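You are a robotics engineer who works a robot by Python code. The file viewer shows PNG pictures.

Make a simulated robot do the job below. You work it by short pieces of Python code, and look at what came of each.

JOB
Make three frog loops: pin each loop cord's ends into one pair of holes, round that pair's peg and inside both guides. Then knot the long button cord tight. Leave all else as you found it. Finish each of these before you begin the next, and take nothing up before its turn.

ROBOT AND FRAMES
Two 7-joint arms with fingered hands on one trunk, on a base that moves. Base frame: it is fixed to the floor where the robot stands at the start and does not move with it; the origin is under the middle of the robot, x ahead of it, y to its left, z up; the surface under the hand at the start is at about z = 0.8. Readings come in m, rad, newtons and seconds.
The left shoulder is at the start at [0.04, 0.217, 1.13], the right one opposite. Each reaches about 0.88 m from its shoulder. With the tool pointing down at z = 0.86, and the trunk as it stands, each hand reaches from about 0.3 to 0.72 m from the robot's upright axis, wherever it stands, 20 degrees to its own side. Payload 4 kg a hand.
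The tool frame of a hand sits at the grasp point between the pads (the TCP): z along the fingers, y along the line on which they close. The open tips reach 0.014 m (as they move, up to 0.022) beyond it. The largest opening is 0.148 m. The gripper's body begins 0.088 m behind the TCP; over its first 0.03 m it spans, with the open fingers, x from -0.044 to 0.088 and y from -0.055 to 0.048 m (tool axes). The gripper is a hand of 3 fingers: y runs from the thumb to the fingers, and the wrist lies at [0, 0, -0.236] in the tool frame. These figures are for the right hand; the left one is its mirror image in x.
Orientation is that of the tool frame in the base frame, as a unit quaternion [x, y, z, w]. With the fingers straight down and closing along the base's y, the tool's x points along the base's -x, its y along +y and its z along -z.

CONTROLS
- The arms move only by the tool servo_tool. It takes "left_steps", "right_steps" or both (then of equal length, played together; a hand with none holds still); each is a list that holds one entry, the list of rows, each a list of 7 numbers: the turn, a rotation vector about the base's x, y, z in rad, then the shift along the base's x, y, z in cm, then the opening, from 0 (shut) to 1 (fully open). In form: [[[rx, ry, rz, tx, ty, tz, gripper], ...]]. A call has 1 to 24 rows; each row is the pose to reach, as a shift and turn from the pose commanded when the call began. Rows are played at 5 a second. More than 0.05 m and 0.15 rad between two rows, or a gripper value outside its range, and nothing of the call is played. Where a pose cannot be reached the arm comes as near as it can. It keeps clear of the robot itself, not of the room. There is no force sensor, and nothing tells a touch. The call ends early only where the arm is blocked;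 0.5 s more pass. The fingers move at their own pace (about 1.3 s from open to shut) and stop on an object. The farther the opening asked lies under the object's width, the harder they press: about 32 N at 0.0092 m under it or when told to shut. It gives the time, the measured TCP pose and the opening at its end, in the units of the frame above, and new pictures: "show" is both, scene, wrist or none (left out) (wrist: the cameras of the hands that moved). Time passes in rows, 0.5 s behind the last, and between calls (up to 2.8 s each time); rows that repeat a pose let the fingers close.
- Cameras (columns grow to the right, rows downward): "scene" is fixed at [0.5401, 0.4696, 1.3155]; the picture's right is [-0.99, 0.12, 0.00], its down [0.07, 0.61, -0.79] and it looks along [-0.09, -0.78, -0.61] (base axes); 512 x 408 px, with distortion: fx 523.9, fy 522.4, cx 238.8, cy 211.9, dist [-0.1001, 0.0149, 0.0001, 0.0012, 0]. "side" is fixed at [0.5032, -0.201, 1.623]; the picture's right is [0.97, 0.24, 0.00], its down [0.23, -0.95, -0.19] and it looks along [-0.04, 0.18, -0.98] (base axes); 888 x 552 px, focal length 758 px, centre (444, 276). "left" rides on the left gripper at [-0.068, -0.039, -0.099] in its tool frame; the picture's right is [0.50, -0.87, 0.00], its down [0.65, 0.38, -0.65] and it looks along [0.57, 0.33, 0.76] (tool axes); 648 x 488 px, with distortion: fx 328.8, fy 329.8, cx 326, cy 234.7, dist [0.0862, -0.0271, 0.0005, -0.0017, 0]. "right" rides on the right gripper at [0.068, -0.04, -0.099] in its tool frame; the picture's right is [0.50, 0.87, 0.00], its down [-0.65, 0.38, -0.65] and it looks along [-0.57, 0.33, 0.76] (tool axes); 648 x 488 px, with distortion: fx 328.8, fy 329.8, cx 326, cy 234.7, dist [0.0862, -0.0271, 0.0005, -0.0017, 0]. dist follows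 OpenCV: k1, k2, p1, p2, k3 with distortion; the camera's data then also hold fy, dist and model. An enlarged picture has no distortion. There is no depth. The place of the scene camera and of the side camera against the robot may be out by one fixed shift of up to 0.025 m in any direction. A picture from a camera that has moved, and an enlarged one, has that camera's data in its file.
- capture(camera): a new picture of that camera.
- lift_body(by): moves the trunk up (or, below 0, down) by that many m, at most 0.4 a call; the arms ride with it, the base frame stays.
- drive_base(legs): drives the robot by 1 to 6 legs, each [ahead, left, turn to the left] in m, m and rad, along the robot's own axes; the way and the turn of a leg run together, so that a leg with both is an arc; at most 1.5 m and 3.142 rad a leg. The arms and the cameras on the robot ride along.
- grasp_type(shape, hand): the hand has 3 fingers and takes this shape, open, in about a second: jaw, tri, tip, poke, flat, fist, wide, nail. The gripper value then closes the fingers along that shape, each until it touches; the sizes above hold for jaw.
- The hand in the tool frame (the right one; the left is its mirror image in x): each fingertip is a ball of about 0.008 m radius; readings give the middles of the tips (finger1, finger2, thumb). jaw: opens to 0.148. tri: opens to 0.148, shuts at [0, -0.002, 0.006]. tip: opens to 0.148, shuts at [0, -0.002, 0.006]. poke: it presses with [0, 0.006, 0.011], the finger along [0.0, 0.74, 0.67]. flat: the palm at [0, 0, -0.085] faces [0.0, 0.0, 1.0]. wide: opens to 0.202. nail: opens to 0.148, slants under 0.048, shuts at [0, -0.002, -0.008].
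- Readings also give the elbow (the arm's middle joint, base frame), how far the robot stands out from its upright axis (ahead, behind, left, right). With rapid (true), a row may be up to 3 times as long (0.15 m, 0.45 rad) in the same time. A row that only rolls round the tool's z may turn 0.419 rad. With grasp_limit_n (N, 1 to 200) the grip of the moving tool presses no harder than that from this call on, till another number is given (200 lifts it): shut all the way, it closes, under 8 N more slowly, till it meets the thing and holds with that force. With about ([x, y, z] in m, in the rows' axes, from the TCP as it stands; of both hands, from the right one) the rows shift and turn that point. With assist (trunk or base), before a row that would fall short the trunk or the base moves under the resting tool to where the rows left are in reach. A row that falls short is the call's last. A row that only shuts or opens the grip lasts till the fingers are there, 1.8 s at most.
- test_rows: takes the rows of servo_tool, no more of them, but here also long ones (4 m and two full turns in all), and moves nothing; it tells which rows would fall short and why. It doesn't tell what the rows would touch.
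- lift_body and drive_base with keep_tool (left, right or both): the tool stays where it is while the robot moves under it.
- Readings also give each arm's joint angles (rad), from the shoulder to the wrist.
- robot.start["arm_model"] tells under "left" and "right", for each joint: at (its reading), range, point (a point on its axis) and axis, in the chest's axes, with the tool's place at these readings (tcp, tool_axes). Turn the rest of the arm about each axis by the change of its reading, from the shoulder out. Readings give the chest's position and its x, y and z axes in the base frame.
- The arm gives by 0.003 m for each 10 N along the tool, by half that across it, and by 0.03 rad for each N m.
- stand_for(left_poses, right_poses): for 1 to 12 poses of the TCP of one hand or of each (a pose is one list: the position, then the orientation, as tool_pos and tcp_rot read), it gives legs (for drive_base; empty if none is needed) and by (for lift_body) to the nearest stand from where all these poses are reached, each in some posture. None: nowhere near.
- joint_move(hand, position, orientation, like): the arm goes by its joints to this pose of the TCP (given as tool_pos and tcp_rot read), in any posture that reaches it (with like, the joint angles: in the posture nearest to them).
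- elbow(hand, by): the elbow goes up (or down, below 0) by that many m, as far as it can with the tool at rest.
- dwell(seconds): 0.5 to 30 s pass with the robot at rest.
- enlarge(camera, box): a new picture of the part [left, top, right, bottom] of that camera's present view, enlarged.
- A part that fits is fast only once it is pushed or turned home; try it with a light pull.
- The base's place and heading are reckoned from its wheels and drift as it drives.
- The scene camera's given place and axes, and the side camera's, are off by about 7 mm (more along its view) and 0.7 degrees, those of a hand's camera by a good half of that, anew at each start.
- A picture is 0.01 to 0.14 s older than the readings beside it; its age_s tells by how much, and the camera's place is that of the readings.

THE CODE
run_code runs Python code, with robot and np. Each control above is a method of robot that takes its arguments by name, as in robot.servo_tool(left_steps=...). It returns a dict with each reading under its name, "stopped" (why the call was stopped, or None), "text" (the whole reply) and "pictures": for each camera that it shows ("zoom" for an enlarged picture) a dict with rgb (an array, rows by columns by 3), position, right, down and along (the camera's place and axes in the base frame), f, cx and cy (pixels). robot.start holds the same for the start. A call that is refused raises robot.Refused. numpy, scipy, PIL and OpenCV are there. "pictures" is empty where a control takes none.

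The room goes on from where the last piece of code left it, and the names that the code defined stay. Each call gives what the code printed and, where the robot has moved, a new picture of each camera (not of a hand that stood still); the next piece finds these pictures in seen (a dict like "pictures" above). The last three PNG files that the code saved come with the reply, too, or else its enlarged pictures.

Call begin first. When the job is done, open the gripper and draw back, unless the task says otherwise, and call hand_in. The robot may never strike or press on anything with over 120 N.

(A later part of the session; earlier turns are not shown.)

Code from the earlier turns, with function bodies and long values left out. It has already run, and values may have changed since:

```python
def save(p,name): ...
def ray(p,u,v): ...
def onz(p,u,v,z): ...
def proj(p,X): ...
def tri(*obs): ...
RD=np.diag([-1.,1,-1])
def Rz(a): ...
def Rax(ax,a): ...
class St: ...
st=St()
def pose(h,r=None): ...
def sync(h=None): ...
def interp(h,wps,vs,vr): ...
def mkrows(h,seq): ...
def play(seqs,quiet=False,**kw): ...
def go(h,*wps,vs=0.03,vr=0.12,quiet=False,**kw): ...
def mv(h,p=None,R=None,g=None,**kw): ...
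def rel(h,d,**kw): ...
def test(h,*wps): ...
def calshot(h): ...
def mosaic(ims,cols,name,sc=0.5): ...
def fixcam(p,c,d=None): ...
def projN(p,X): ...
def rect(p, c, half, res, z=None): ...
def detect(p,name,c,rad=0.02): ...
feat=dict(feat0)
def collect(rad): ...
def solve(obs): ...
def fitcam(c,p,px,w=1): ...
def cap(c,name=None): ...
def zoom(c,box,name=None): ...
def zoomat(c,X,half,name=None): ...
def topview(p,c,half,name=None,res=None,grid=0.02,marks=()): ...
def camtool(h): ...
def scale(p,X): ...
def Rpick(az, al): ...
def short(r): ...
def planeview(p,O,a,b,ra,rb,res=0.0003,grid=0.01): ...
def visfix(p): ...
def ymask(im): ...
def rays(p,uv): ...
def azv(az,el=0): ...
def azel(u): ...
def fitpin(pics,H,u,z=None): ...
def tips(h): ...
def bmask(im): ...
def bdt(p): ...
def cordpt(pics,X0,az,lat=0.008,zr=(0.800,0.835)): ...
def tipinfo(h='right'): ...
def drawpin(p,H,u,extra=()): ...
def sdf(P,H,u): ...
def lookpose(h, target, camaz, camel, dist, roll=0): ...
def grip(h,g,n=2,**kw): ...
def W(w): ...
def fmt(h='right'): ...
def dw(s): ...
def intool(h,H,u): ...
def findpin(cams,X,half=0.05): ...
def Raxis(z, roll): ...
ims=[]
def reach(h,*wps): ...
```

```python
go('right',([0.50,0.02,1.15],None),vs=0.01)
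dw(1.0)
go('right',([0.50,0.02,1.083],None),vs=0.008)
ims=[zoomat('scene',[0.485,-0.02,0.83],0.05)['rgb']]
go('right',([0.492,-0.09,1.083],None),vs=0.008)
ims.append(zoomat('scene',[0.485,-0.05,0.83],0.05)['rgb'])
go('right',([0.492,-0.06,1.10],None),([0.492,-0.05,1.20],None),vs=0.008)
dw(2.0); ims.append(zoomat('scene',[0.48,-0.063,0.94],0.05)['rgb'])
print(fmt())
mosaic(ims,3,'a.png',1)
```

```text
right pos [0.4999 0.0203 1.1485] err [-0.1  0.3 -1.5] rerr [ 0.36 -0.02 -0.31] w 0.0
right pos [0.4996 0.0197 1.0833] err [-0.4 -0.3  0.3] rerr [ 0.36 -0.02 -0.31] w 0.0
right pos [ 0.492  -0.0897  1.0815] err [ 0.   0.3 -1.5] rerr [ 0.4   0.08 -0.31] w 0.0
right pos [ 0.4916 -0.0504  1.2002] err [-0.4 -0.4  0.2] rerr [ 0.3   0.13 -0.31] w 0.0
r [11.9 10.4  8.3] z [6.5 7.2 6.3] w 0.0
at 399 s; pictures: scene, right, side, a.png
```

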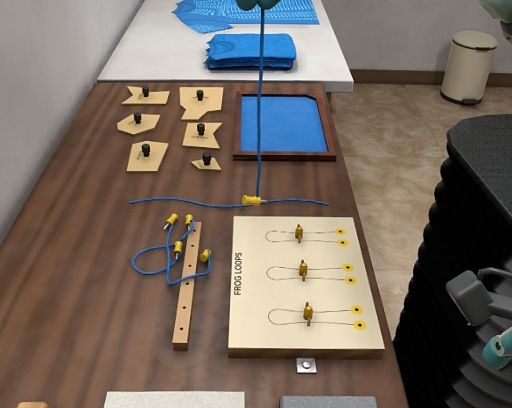

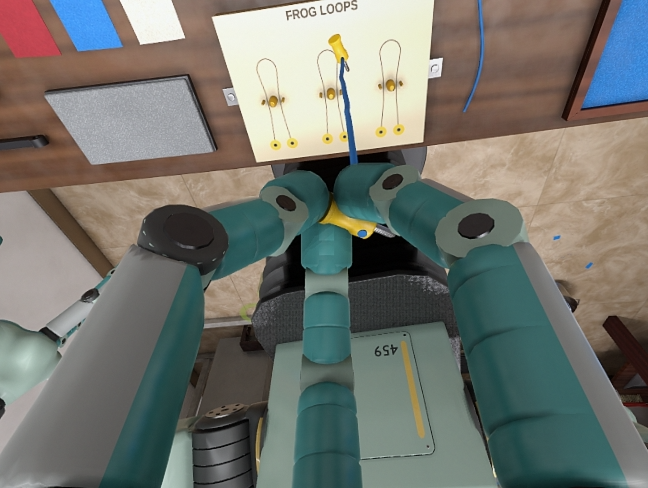

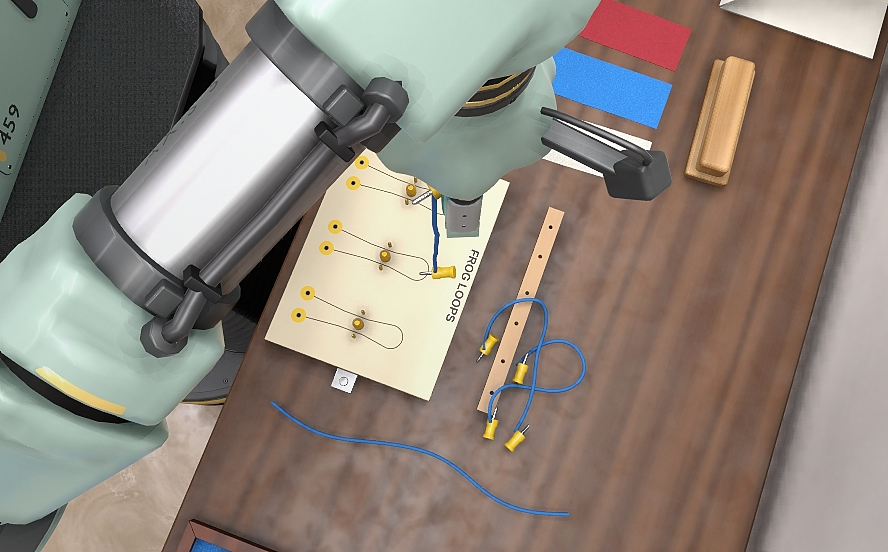

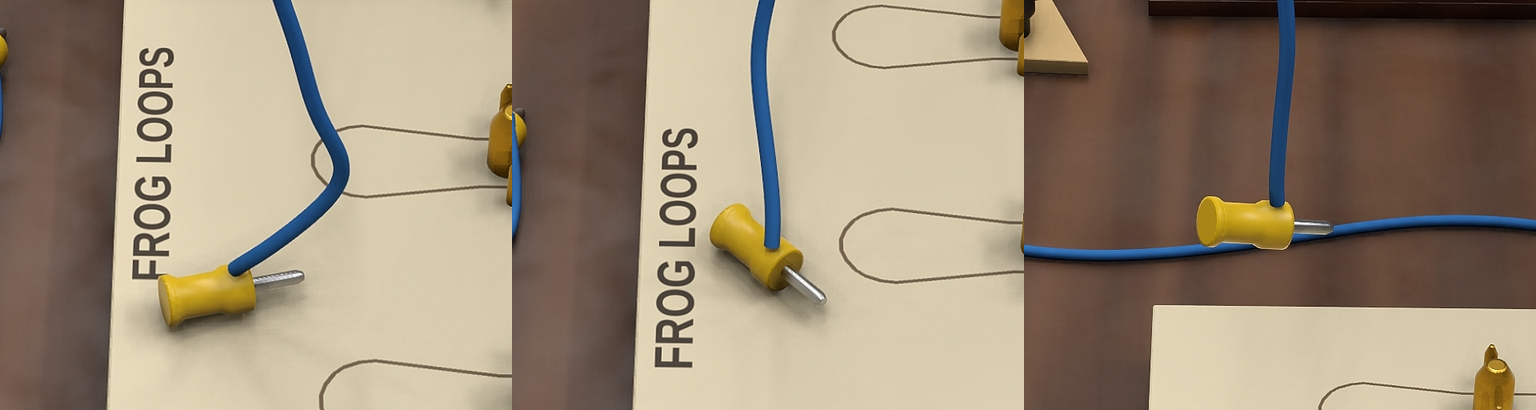

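```python
go('right',([0.495,-0.10,1.12],None),vs=0.01)
dw(1.0)
go('right',([0.495,-0.10,1.091],None),vs=0.006)
ims=[zoomat('scene',[0.485,-0.1,0.83],0.05)['rgb']]
go('right',([0.505,0.0,1.091],None),vs=0.008)
ims.append(zoomat('scene',[0.49,-0.03,0.83],0.05)['rgb'])
go('right',([0.505,0.0,1.12],None),([0.50,-0.03,1.20],None),vs=0.008)
dw(2.0); ims.append(zoomat('scene',[0.487,-0.043,0.94],0.05)['rgb'])
print(fmt())
mosaic(ims,3,'a.png',1)
```

```text
right pos [ 0.4953 -0.0996  1.1192] err [ 0.3  0.4 -0.8] rerr [ 0.36 -0.02 -0.31] w 0.0
right pos [ 0.4956 -0.1     1.0901] err [ 0.6  0.  -0.9] rerr [ 0.36 -0.02 -0.31] w 0.0
right pos [ 0.5058 -0.0005  1.0902] err [ 0.8 -0.5 -0.8] rerr [ 0.26  0.02 -0.31] w 0.0
right pos [ 0.4991 -0.029   1.2005] err [-0.9  1.   0.5] rerr [ 0.4   0.08 -0.31] w 0.0
r [12.5 10.4  8.3] z [6.6 7.2 6.3] w 0.0
at 414 s; pictures: scene, right, side, a.png
```

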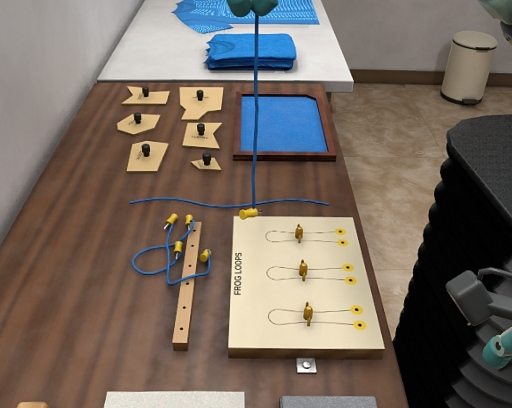

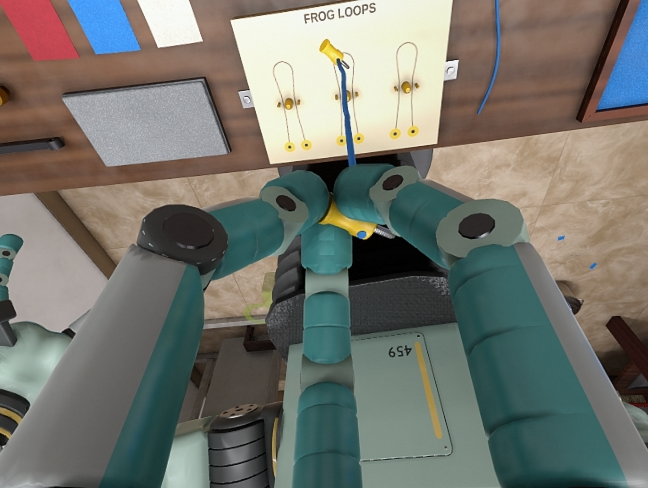

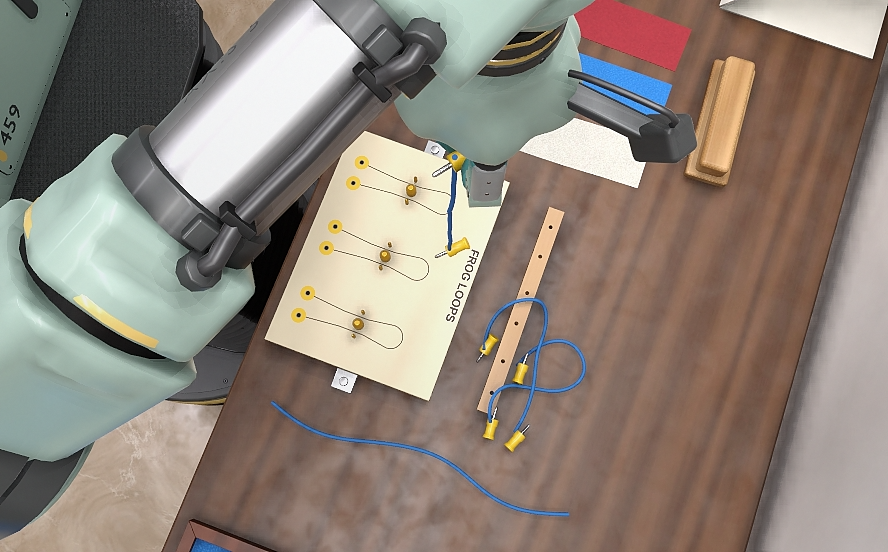

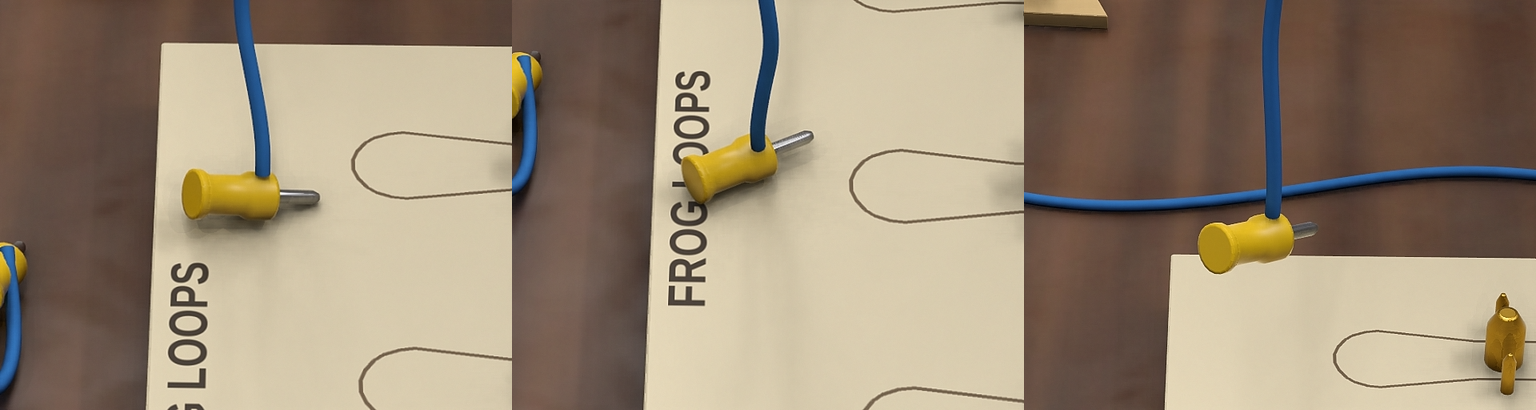

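```python
go('right',([0.495,-0.11,1.13],None),vs=0.015)
go('right',([0.495,-0.11,1.094],None),vs=0.006)
go('right',([0.485,0.03,1.094],None),vs=0.01)
ims=[zoomat('scene',[0.48,0.0,0.83],0.05)['rgb']]
go('right',([0.485,0.03,1.12],None),([0.50,-0.04,1.21],None),vs=0.008)
dw(1.0)
ps,C,e=findpin(['scene','right'],np.array([0.487,-0.05,0.948]),0.04); print(C,e)
H,u=fitpin(ps,C-azv(-110,-16)*0.01,azv(-110,-16))
print(fmt())
mosaic(ims+[drawpin(p,H,u) for p in ps],3,'a.png',1)
```

```text
right pos [ 0.4957 -0.1094  1.1297] err [ 0.7  0.6 -0.3] rerr [ 0.4   0.08 -0.31] w 0.0
right pos [ 0.4957 -0.1102  1.0936] err [ 0.7 -0.2 -0.4] rerr [ 0.36 -0.02 -0.31] w 0.0
right pos [0.4849 0.0297 1.0933] err [-0.1 -0.3 -0.7] rerr [ 0.36 -0.02 -0.31] w 0.0
right pos [ 0.4998 -0.0391  1.2087] err [-0.2  0.9 -1.3] rerr [ 0.4   0.08 -0.16] w 0.0
[ 0.493  -0.0353  0.9448] [0.0006814222639143425, 0.0006814222639142414]
pin head [ 0.4996 -0.0297  0.9472] az,el (-138.2, -16.1) medres 0.29
r [11.  10.8  7.6] z [7.2 8.8 6.3] w 0.0
at 428 s; pictures: scene, right, side, a.png
```

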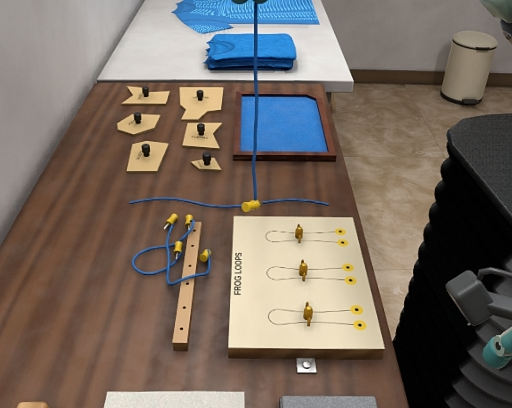

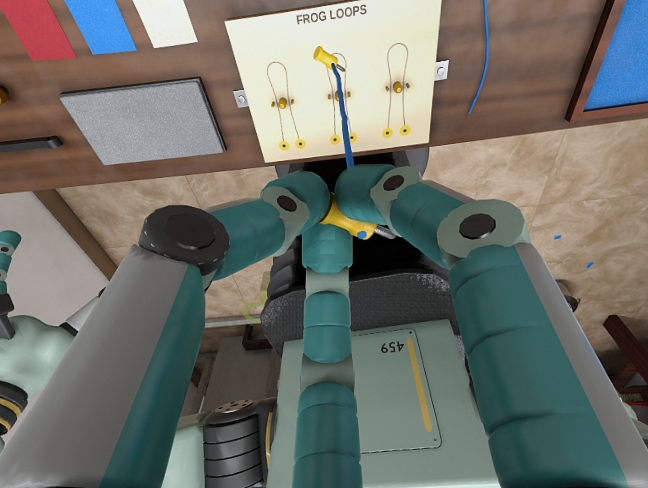

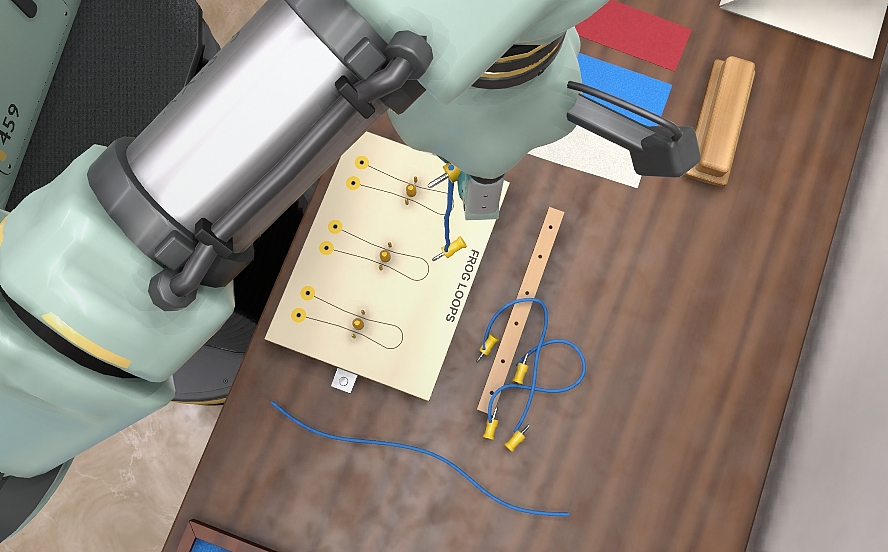

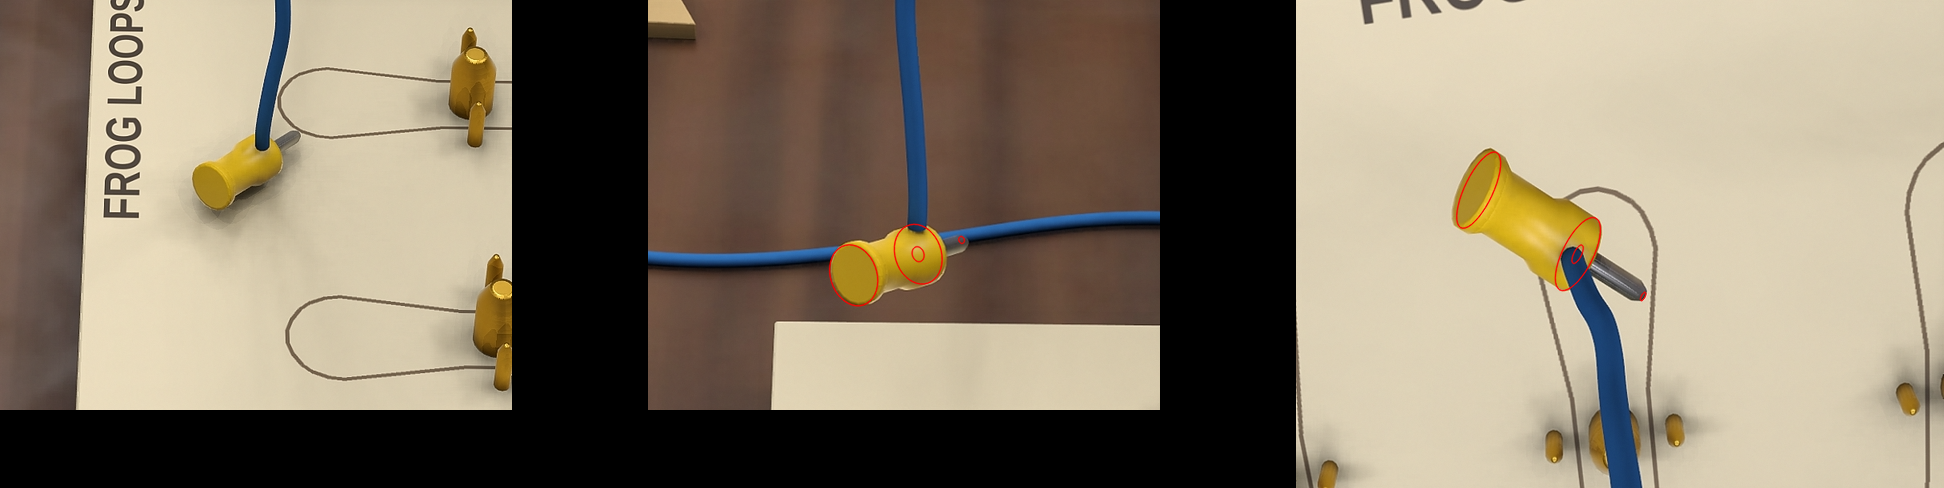

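```python
for az in (-138,-128):
  for roll in (60,30,0,-30,-60,180):
    R=Raxis(azv(az,-16),roll); yaw=az+90-roll if roll!=180 else az+270
    print(az,roll,reach('left',([0.50,0.17,1.02],Rz(yaw)@RD),(H-u*0.05,R),(H,None)))
```

```text
-138 60 left row 2, 3 (row 2: joint 7 at its end; short by 0.172 m and 1.431 rad; another posture does; with assist the robot looks for a place from which the
-138 30 left row 2, 3 (row 2: joint 7 at its end; short by 0.064 m and 0.489 rad; another posture does; with assist the robot looks for a place from which the
-138 0 left row 2 (row 2: joint 7 at its end; short by 0.029 m and 0.209 rad; another posture does; with assist the robot looks for a place from which the ro
-138 -30 left row 2 (row 2: joint 6 at its end; short by 0.027 m and 0.192 rad; another posture does; with assist the robot looks for a place from which the ro
-138 -60 left row 2 (row 2: joint 6 at its end; short by 0.027 m and 0.192 rad; another posture does; with assist the robot looks for a place from which the ro
-138 180 left row 2 (row 2: joint 6 at its end; short by 0.034 m and 0.262 rad; another posture does; with assist the robot looks for a place from which the ro
-128 60 left row 2, 3 (row 2: joint 7 at its end; short by 0.107 m and 0.838 rad; another posture does; with assist the robot looks for a place from which the
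-128 30 left row 2 (row 2: joint 7 at its end; short by 0.014 m and 0.105 rad; another posture does; with assist the robot looks for a place from which the ro
-128 0 ok
-128 -30 ok
-128 -60 ok
-128 180 ok
at 430 s; pictures: scene, side
```

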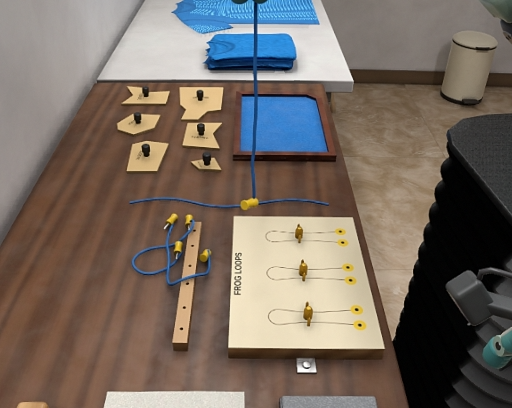

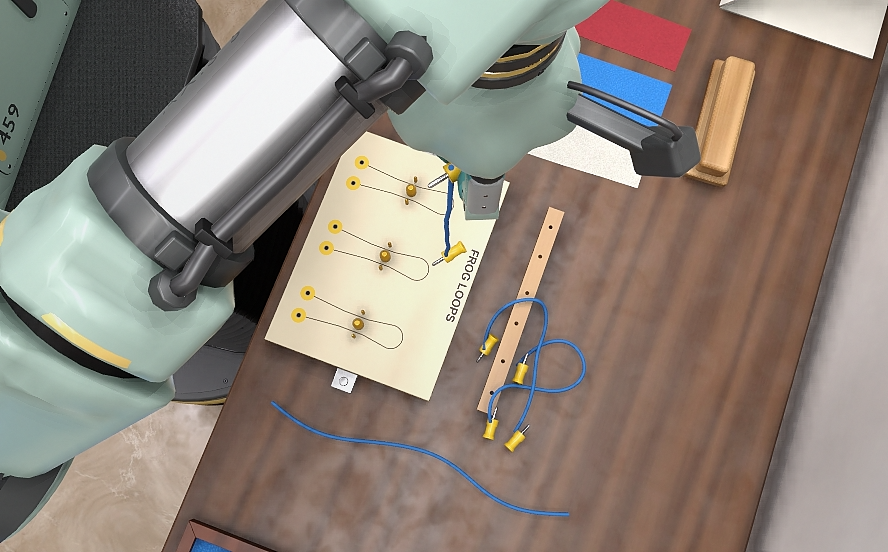

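```python
go('right',([0.45,-0.03,1.21],None),vs=0.01)
C=C+np.array([-0.05,0.01,0]); H=H+np.array([-0.05,0.01,0])
R=Raxis(u,-60)
print(reach('left',([0.45,0.2,1.0],Rz(12)@RD),(H-u*0.04,R),(H,None)))
go('left',([0.45,0.2,1.0],Rz(12)@RD,W(0.035)),(H-u*0.045,R),grasp_limit_n=4)
ps=[zoomat('left',C,0.035),zoomat('right',C,0.035),zoomat('side',C,0.05)]
H,u=fitpin(ps[:2],H,u)
print(fmt(),intool('left',H,u))
mosaic([drawpin(p,H,u) for p in ps],3,'a.png',0.9)
```

```text
right pos [ 0.45   -0.031   1.2077] err [ 0.  -1.  -2.3] rerr [ 0.36 -0.02 -0.31] w 0.0
ok
left pos [0.481  0.009  0.9593] err [-0.7837 -0.1855 -0.3777] rerr [ 0.1  -0.04  0.32] w 0.0331
pin head [ 0.4468 -0.032   0.9492] az,el (-130.8, -21.3) medres 0.17
r [12.4  9.6  7.6] z [7.2 7.9 6.3] w 0.0 (array([ 0.5, -8.8, 54.3]), array([-0.139, -0.057,  0.989]))
at 437 s; pictures: scene, right, left, side
```

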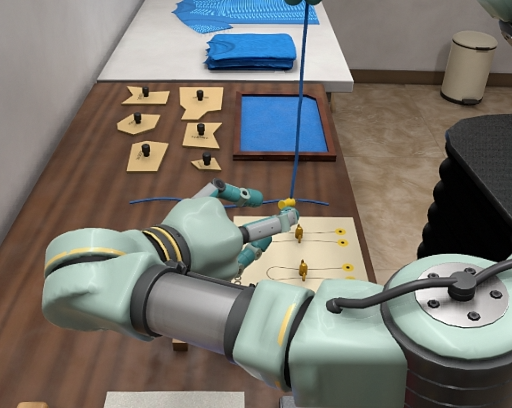

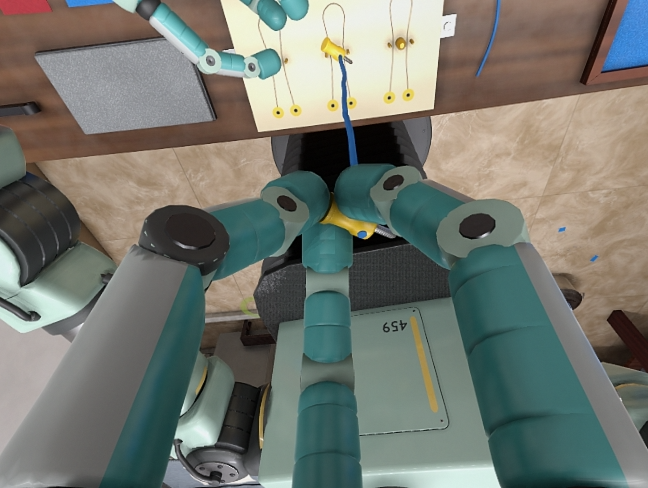

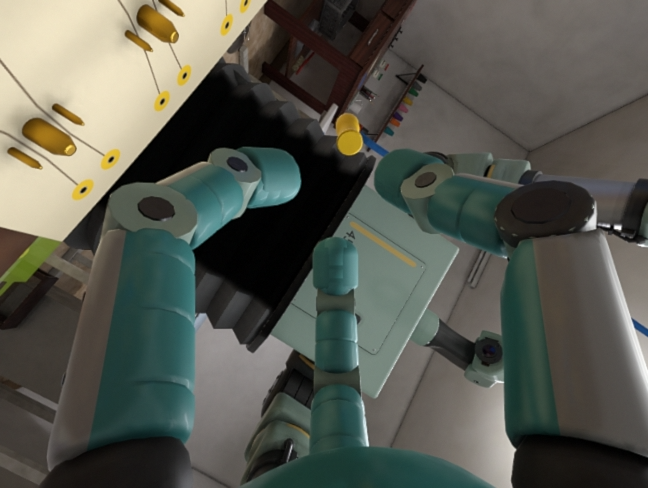

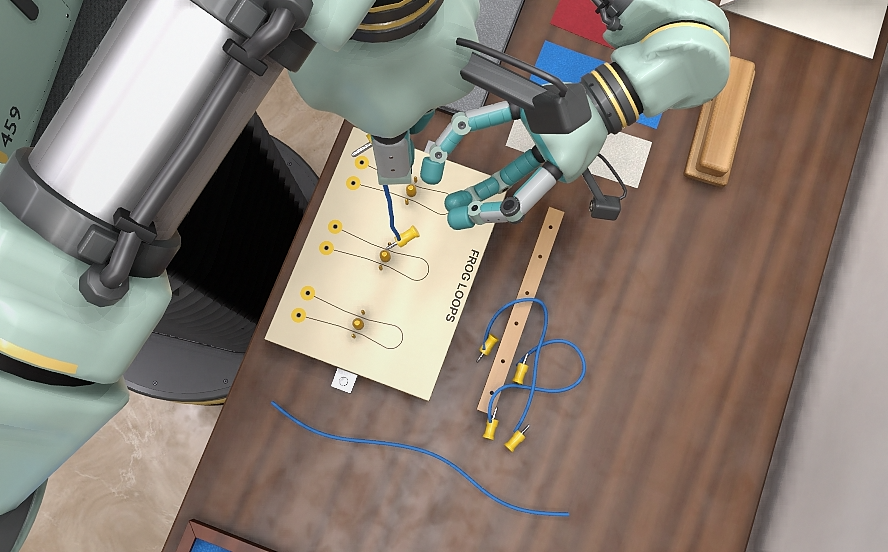

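```python
def meas(cams,H,u,half=0.03):
    C=H+u*0.01; ps=[zoomat(c,C,half if c in('left','right') else 0.045) for c in cams]
    H,u=fitpin(ps,H,u); return H,u,ps
def align(R,u):
    z=R[:,2]; ax=np.cross(z,u); s=np.linalg.norm(ax)
    return R if s<1e-9 else Rax(ax,np.degrees(np.arctan2(s,z@u)))@R
dw(2.0); H,u,ps=meas(['left','right','side'],H,u)
R=align(st.cmd['left'][1],u)
mv('left',H-u*0.022,R,vs=0.01)
H,u,ps=meas(['left','right','side'],H,u); print(intool('left',H,u))
R=align(st.cmd['left'][1],u)
mv('left',H+u*0.002,R,g=W(0.028),vs=0.008)
H,u,ps=meas(['left','right'],H,u); print(intool('left',H,u))
ims=[drawpin(p,H,u) for p in ps]
grip('left',0,n=6,grasp_limit_n=4); print(fmt('left'))
ims+=[zoomat(c,H+u*0.01,0.03)['rgb'] for c in ('left','right')]
mosaic(ims,2,'b.png',1)
```

```text
pin head [ 0.4527 -0.0298  0.9489] az,el (-135.5, -17.9) medres 0.51
left pos [ 0.4666 -0.0149  0.9556] err [-1.0593  0.188  -0.0655] rerr [0.12 0.02 0.15] w 0.0331
pin head [ 0.4536 -0.0302  0.9491] az,el (-136.4, -17.1) medres 0.38
(array([-0.5, -0.9, 21.6]), array([0.018, 0.006, 1.   ]))
left pos [ 0.4533 -0.0316  0.9468] err [ 1.0364 -0.0522 -1.6951] rerr [-0.02  0.04  0.46] w 0.0275
pin head [ 0.4515 -0.0301  0.9481] az,el (-135.8, -17.4) medres 0.39
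(array([ 0.4,  1.6, -0.3]), array([-0.009, -0.006,  1.   ]))
r [ 9.3 10.5 10. ] z [5.7 5.9 6.3] w 3.9
at 444 s; pictures: scene, left, side, b.png
```

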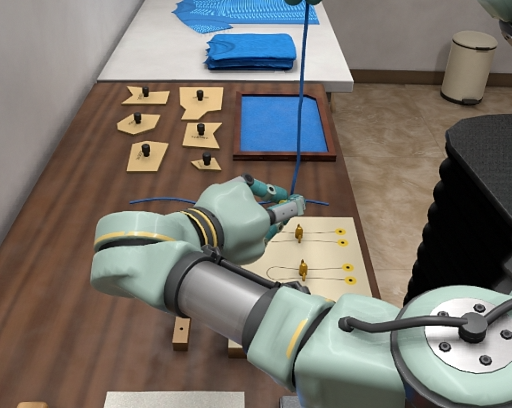

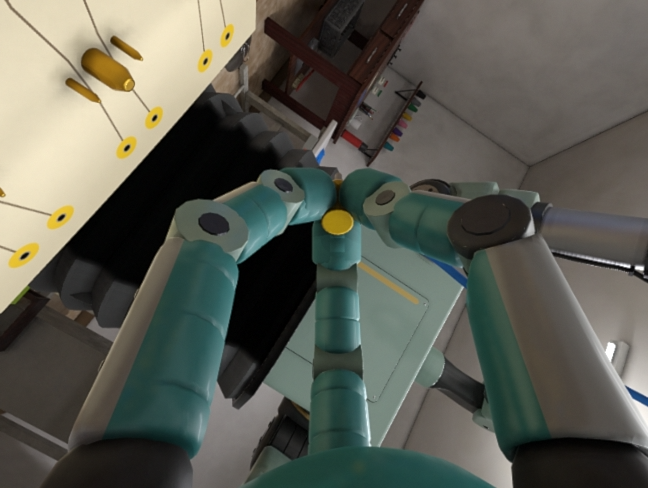

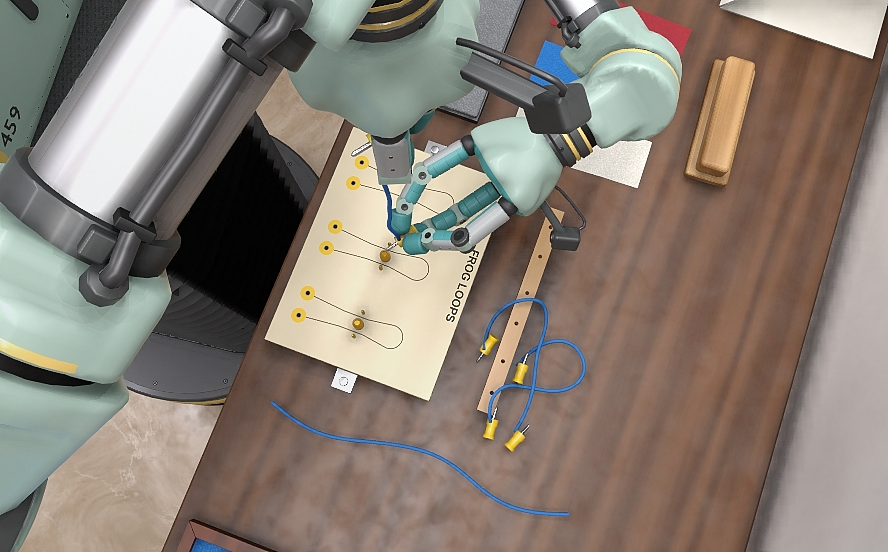

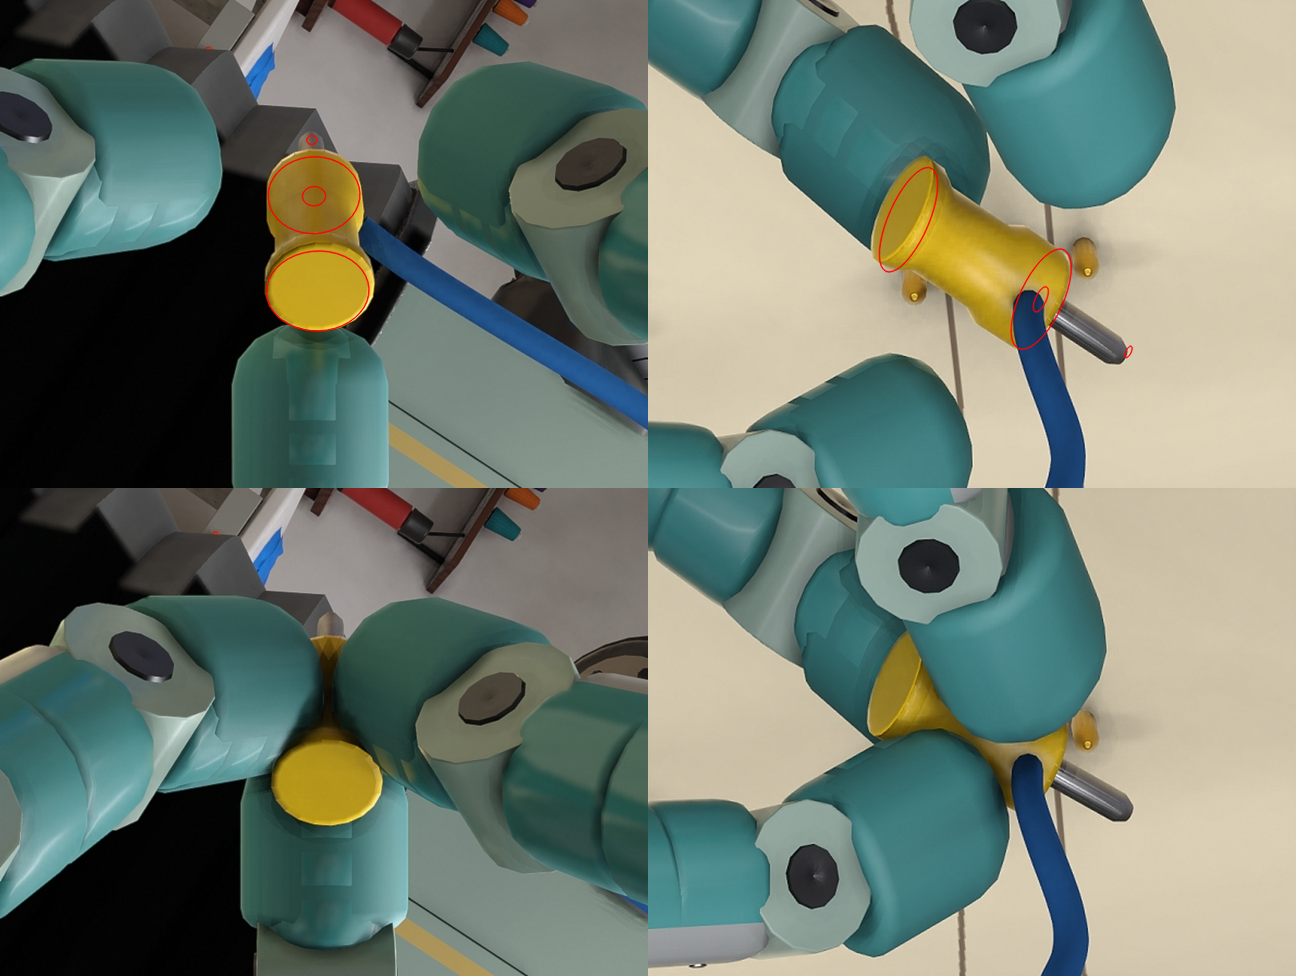

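```python
go('right',([0.47,-0.17,1.12],Rz(80)@RD),([0.475,-0.17,0.92],Rz(0)@RD),([0.475,-0.145,0.86],None),vs=0.02)
print(fmt())
mv('right',[0.475,-0.145,0.840],vs=0.006)
grip('right',W(0.035),n=4)
go('right',([0.475,-0.16,0.90],None),([0.47,-0.28,0.98],None))
a=zoomat('side',[0.46,-0.09,0.85],0.09)
print(fmt('left'))
for az in (60,90,120):
  for roll in (-60,60,180):
    P=np.array([0.47,-0.06,0.95]); uu=azv(az,-17); R=Raxis(uu,roll); yaw=az+90-roll if roll!=180 else az-90
    print(az,roll,yaw,reach('right',([0.47,-0.25,1.0],Rz(yaw)@RD),(P-uu*0.05,R),(P,None)))
save(a,'a.png')
```

```text
right pos [ 0.4748 -0.1452  0.8596] err [-0.2 -0.2 -0.4] rerr [-0.11  0.    0.  ] w 0.0
r [11.3  9.8  7.6] z [7.  6.2 6.3] w 0.0
right pos [ 0.4751 -0.1444  0.8401] err [0.1 0.6 0.1] rerr [-0.11  0.    0.  ] w 0.0
right pos [ 0.4708 -0.2811  0.9784] err [ 0.8 -1.1 -1.6] rerr [ 0.   -0.11  0.  ] w 0.0348
r [ 8.9  8.9 10. ] z [6.4 6.9 6.3] w 4.1
60 -60 210 right row 1, 2, 3 (row 1: joint 5, 6, 7 at its end; short by 0.014 m and 0.908 rad; another posture does; with assist the robot looks for a place from
60 60 90 ok
60 180 -30 ok
90 -60 240 right row 1, 2, 3 (row 1: joint 5, 6, 7 at its end; short by 0.007 m and 0.401 rad; another posture does; with assist the robot looks for a place from
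90 60 120 ok
90 180 0 ok
120 -60 270 ok
120 60 150 ok
120 180 30 ok
at 457 s; pictures: scene, right, side, a.png
```

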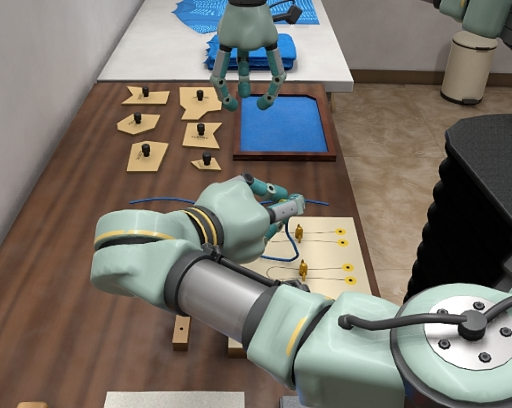

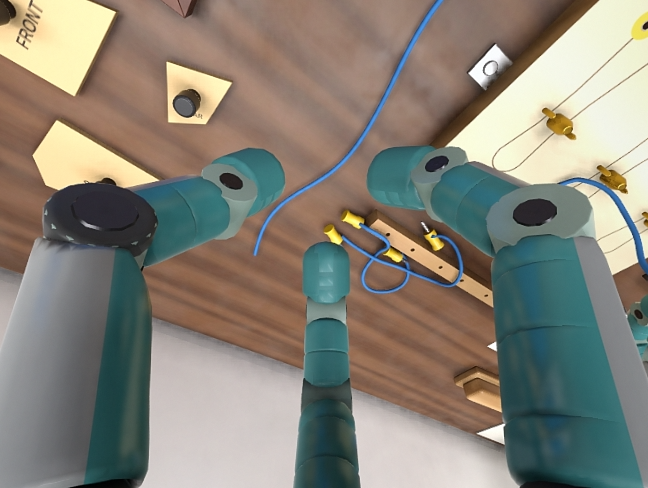

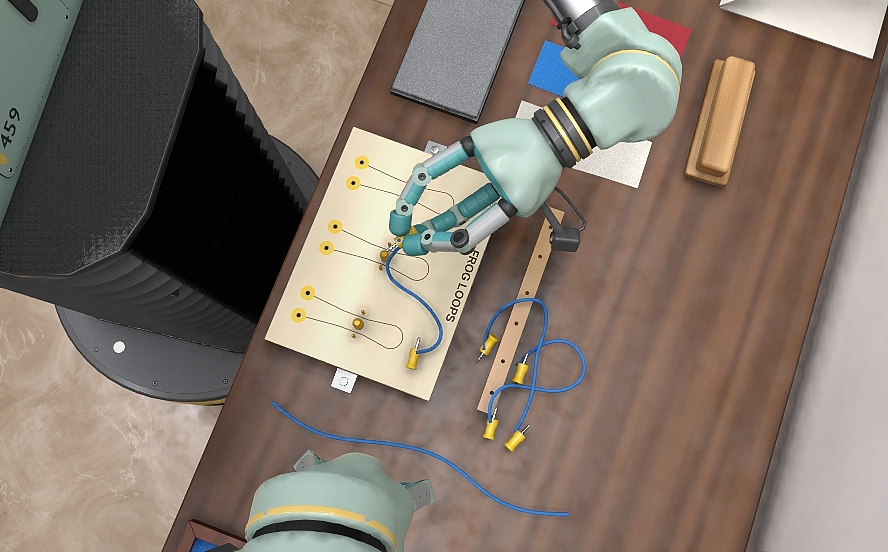

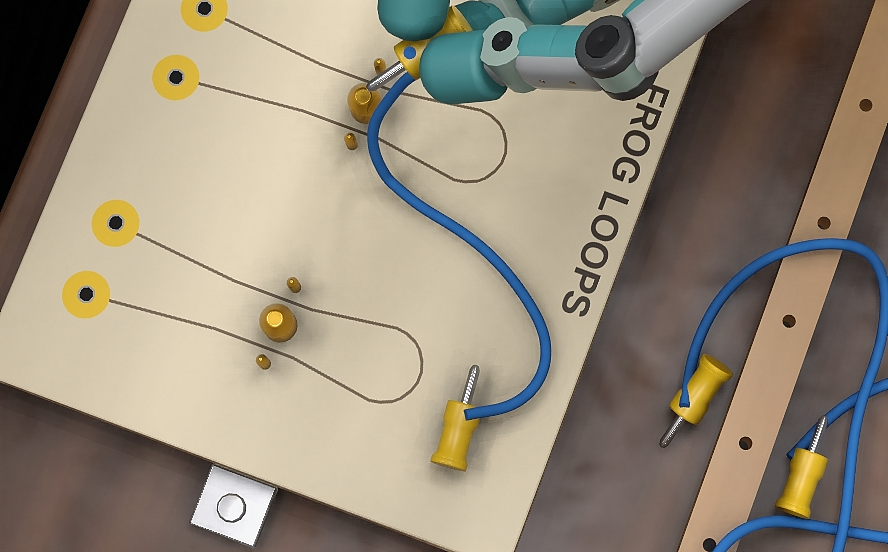

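```python
print(reach('left',([0.46,-0.05,1.03],Rz(14)@RD),([0.475,-0.11,1.09],None),([0.47,-0.04,1.22],None)))
go('left',([0.46,-0.05,1.03],Rz(14)@RD),([0.48,-0.115,1.08],None),vs=0.015)
go('left',([0.48,-0.115,1.14],None),([0.47,-0.03,1.23],None),vs=0.008)
dw(2.0); print(fmt('left'))
ps,C,e=findpin(['scene','left'],np.array([0.465,-0.04,0.95]),0.04); print(C,e)
H,u=fitpin(ps,C-azv(90,-16)*0.01,azv(90,-16))
mosaic([drawpin(p,H,u) for p in ps],2,'a.png',1)
```

```text
ok
left pos [ 0.4798 -0.1163  1.0802] err [-0.2 -1.3  0.2] rerr [-0.24  0.09 -0.11] w 0.0041
left pos [ 0.4715 -0.0313  1.2299] err [ 1.5 -1.3 -0.1] rerr [-0.24  0.09  0.01] w 0.004
r [ 8.9  9.6 10. ] z [6.4 5.9 6.3] w 4.0
[ 0.4669 -0.0508  0.9529] [0.0002604297962816241, 0.0002604297962816698]
pin head [ 0.4673 -0.0593  0.9586] az,el (93.6, -19.6) medres 0.23
at 469 s; pictures: scene, left, side, a.png
```

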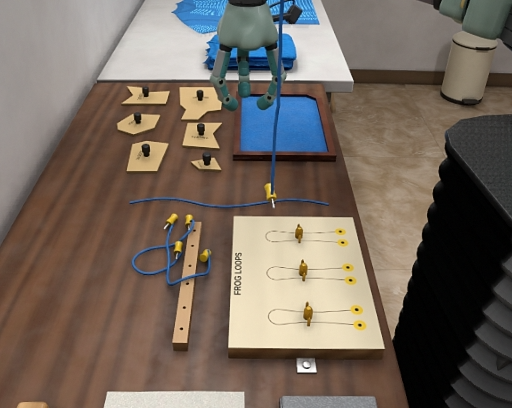

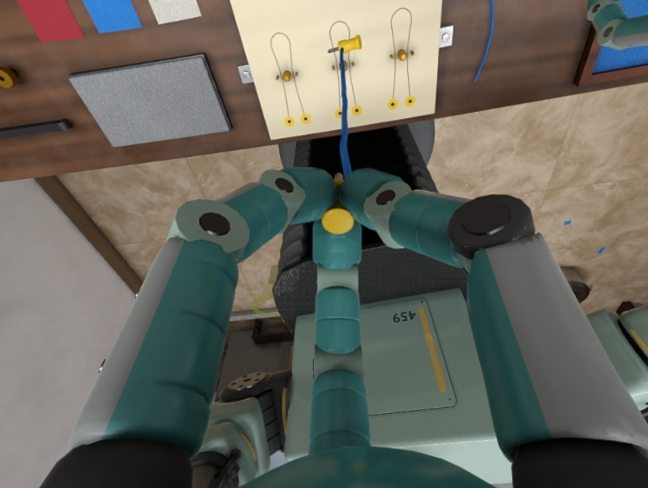

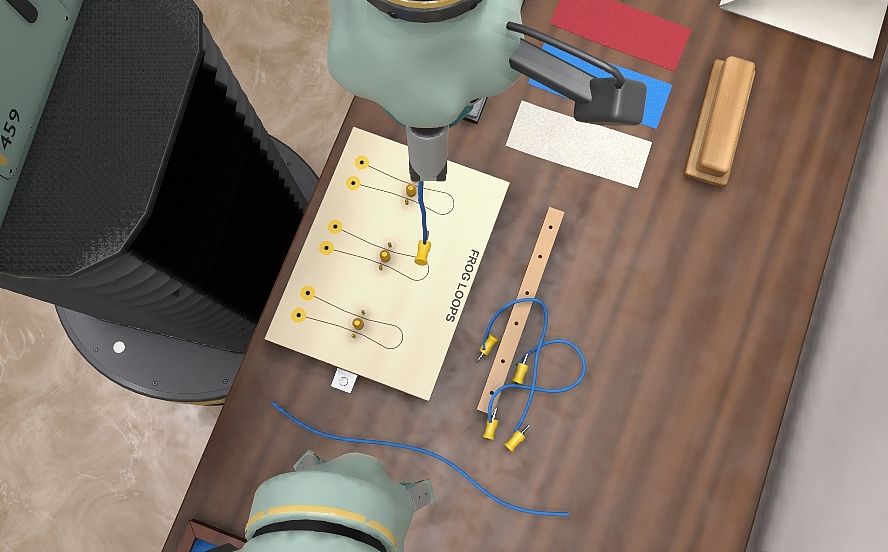

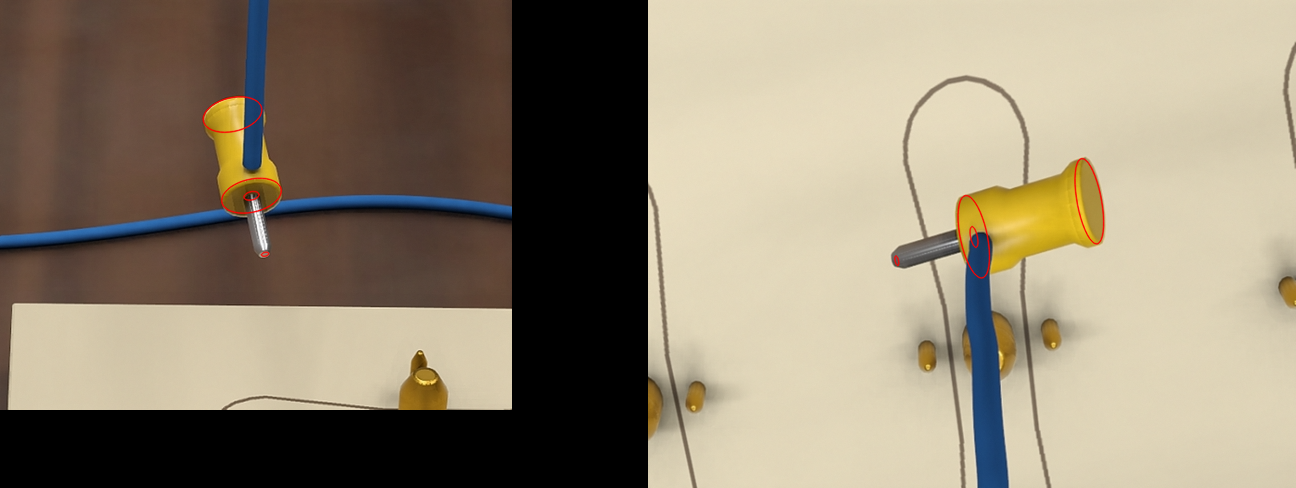

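```python
def axial(h,H,u,roll,via,cams,depth=0.002,force=4):
    az=azel(u)[0]; R=Raxis(u,roll); yaw=az+90-roll
    t=reach(h,(via,Rz(yaw)@RD),(H-u*0.05,R),(H,None)); print(t)
    assert t=='ok'
    go(h,(via,Rz(yaw)@RD,W(0.035)),(H-u*0.05,R),quiet=True,grasp_limit_n=force)
    H,u,ps=meas(cams,H,u)
    mv(h,H-u*0.022,align(st.cmd[h][1],u),vs=0.01,quiet=True)
    H,u,ps=meas(cams,H,u); print(intool(h,H,u))
    mv(h,H+u*depth,align(st.cmd[h][1],u),g=W(0.028),vs=0.008,quiet=True)
    H,u,ps=meas(cams,H,u); ht,ut=intool(h,H,u); print(ht,ut)
    ims=[drawpin(p,H,u) for p in ps]
    if np.hypot(*ht[:2])>3 or abs(ht[2]+depth*1000)>3.5 or ut[2]<0.97:
        mosaic(ims,3,'b.png',1); raise RuntimeError('misaligned')
    grip(h,0,n=6,grasp_limit_n=force); print(fmt(h))
    ims+=[zoomat(c,H+u*0.01,0.03 if c in('left','right') else 0.045)['rgb'] for c in cams]
    mosaic(ims,len(cams),'b.png',0.9)
    return H,u
H,u=axial('right',H,u,60,[0.47,-0.25,1.0],['right','left','scene'])
```

```text
ok
pin head [ 0.4662 -0.0557  0.9568] az,el (92.3, -17.1) medres 0.31
pin head [ 0.4662 -0.0558  0.9568] az,el (93.1, -16.8) medres 0.38
(array([-0. , -0. , 21.9]), array([-0.011,  0.009,  1.   ]))
pin head [ 0.4659 -0.0561  0.9564] az,el (91.2, -16.8) medres 0.65
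[ 0.2  0.6 -2.1] [ 0.016 -0.026  1.   ]
r [10.3  9.8  8.7] z [6.1 5.8 6.4] w 4.2
at 482 s; pictures: scene, right, side, b.png
```

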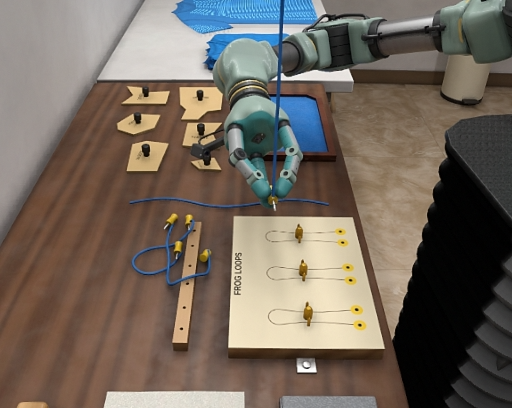

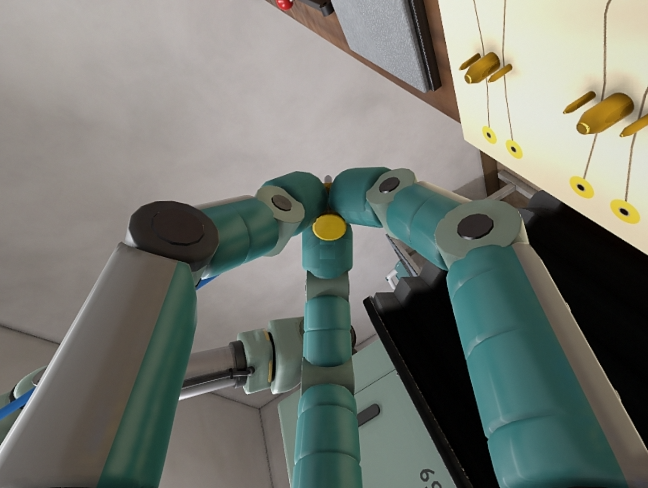

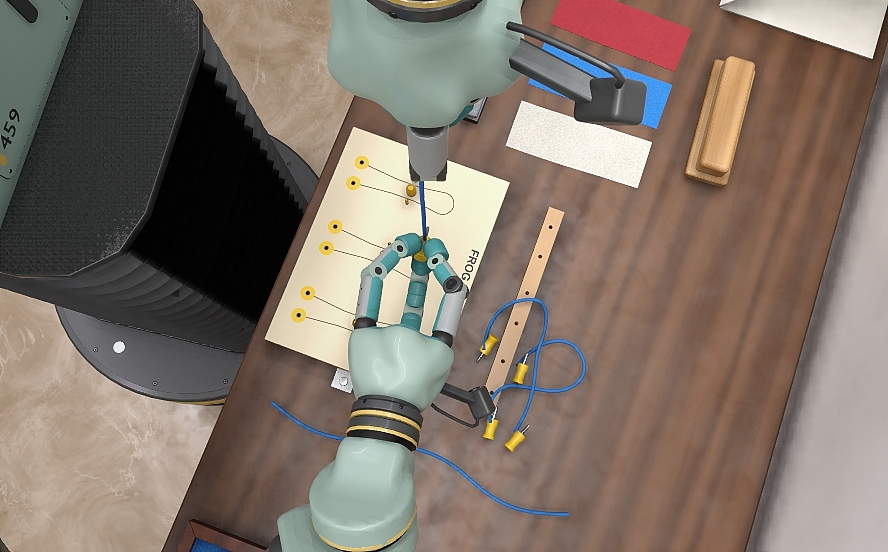

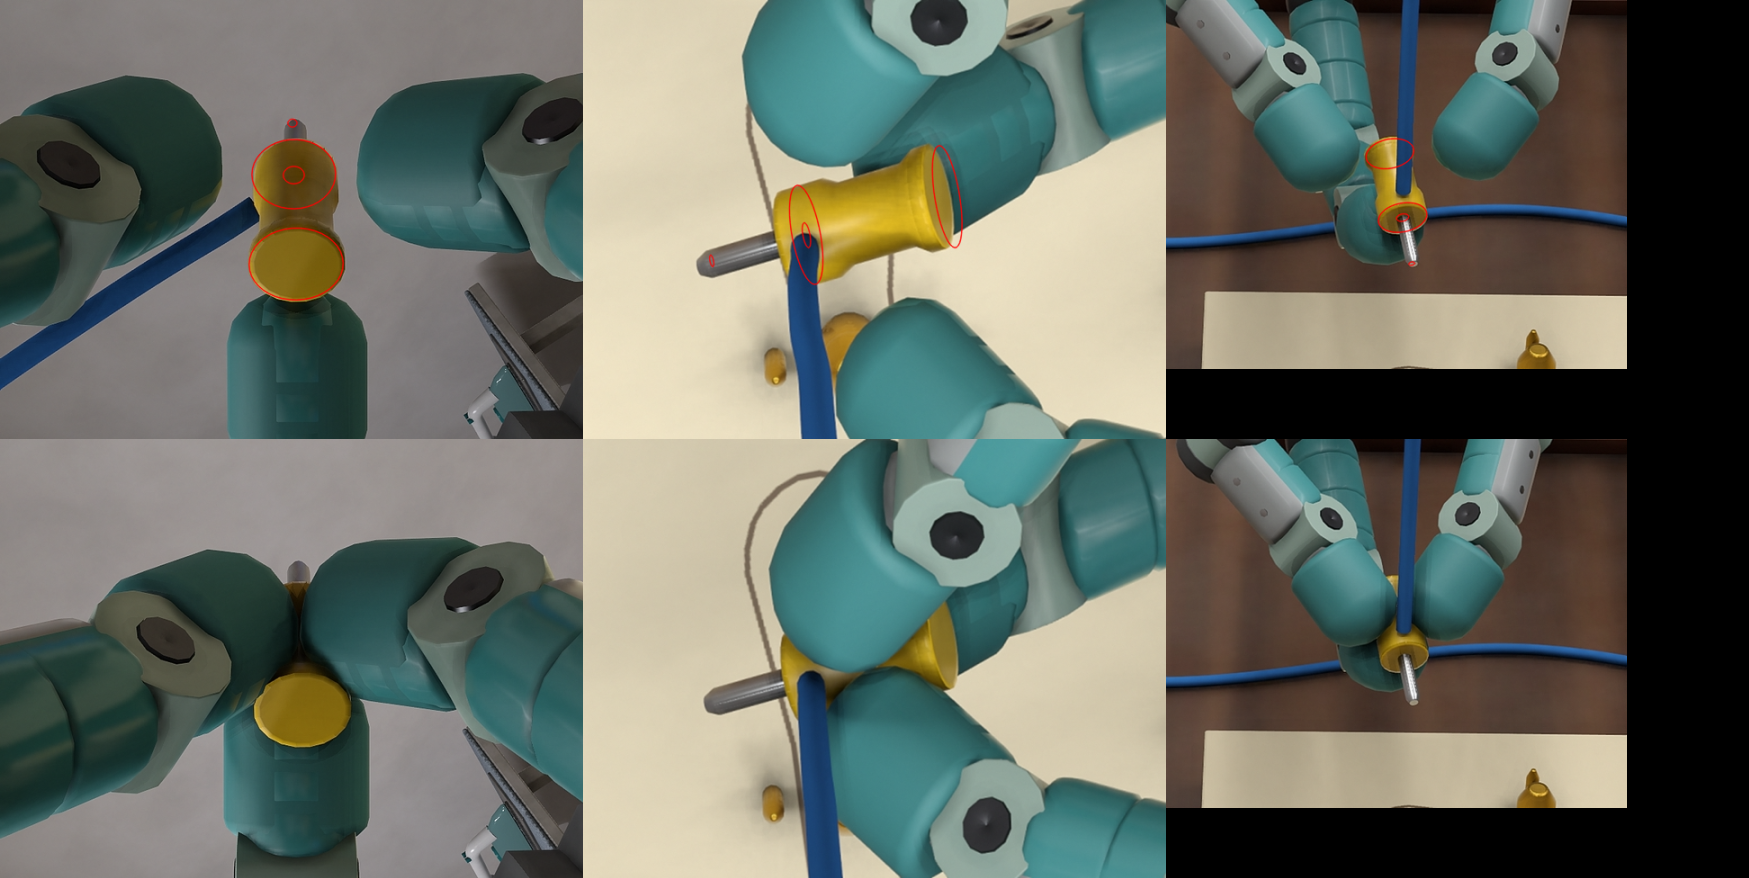

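```python
def camof(h,p,R):
    s=1 if h=='right' else -1
    Rc=np.array([[0.5,0.866*s,0],[-0.655*s,0.379,-0.654],[-0.566*s,0.327,0.757]])
    return dict(position=np.array(p)+R@np.array([0.066*s,-0.038,-0.097]),right=R@Rc[0],down=R@Rc[1],along=R@Rc[2],f=329,cx=326,cy=235)
h1=feat['h1']
for az,el,P in [(115,-20,[0.45,-0.06,0.91]),(105,-20,[0.44,-0.07,0.91]),(100,-22,[0.42,-0.08,0.91]),(90,-22,[0.40,-0.08,0.91])]:
    R=Raxis(azv(az,el),60); c=camof('right',P,R)
    print(az,projN(c,h1),c['position'],azel(c['position']-h1),reach('right',(P,R)))
print(reach('left',([0.46,0.03,1.15],Rz(40)@RD),([0.42,0.09,1.02],Rz(100)@RD),([h1[0],h1[1],0.90],None),([h1[0],h1[1],0.84],None)))
```

```text
115 [[376.4879  90.045 ]] [ 0.5538 -0.1266  0.9073] (-45.3, 17.5) ok
105 [[382.9881 104.8684]] [ 0.5306 -0.1536  0.9073] (-52.8, 17.2) ok
100 [[370.161   98.3206]] [ 0.503  -0.1712  0.911 ] (-59.6, 17.9) ok
90 [[377.3533 106.0884]] [ 0.4659 -0.1842  0.911 ] (-67.9, 18.2) ok
ok
at 482 s; pictures: scene, side
```

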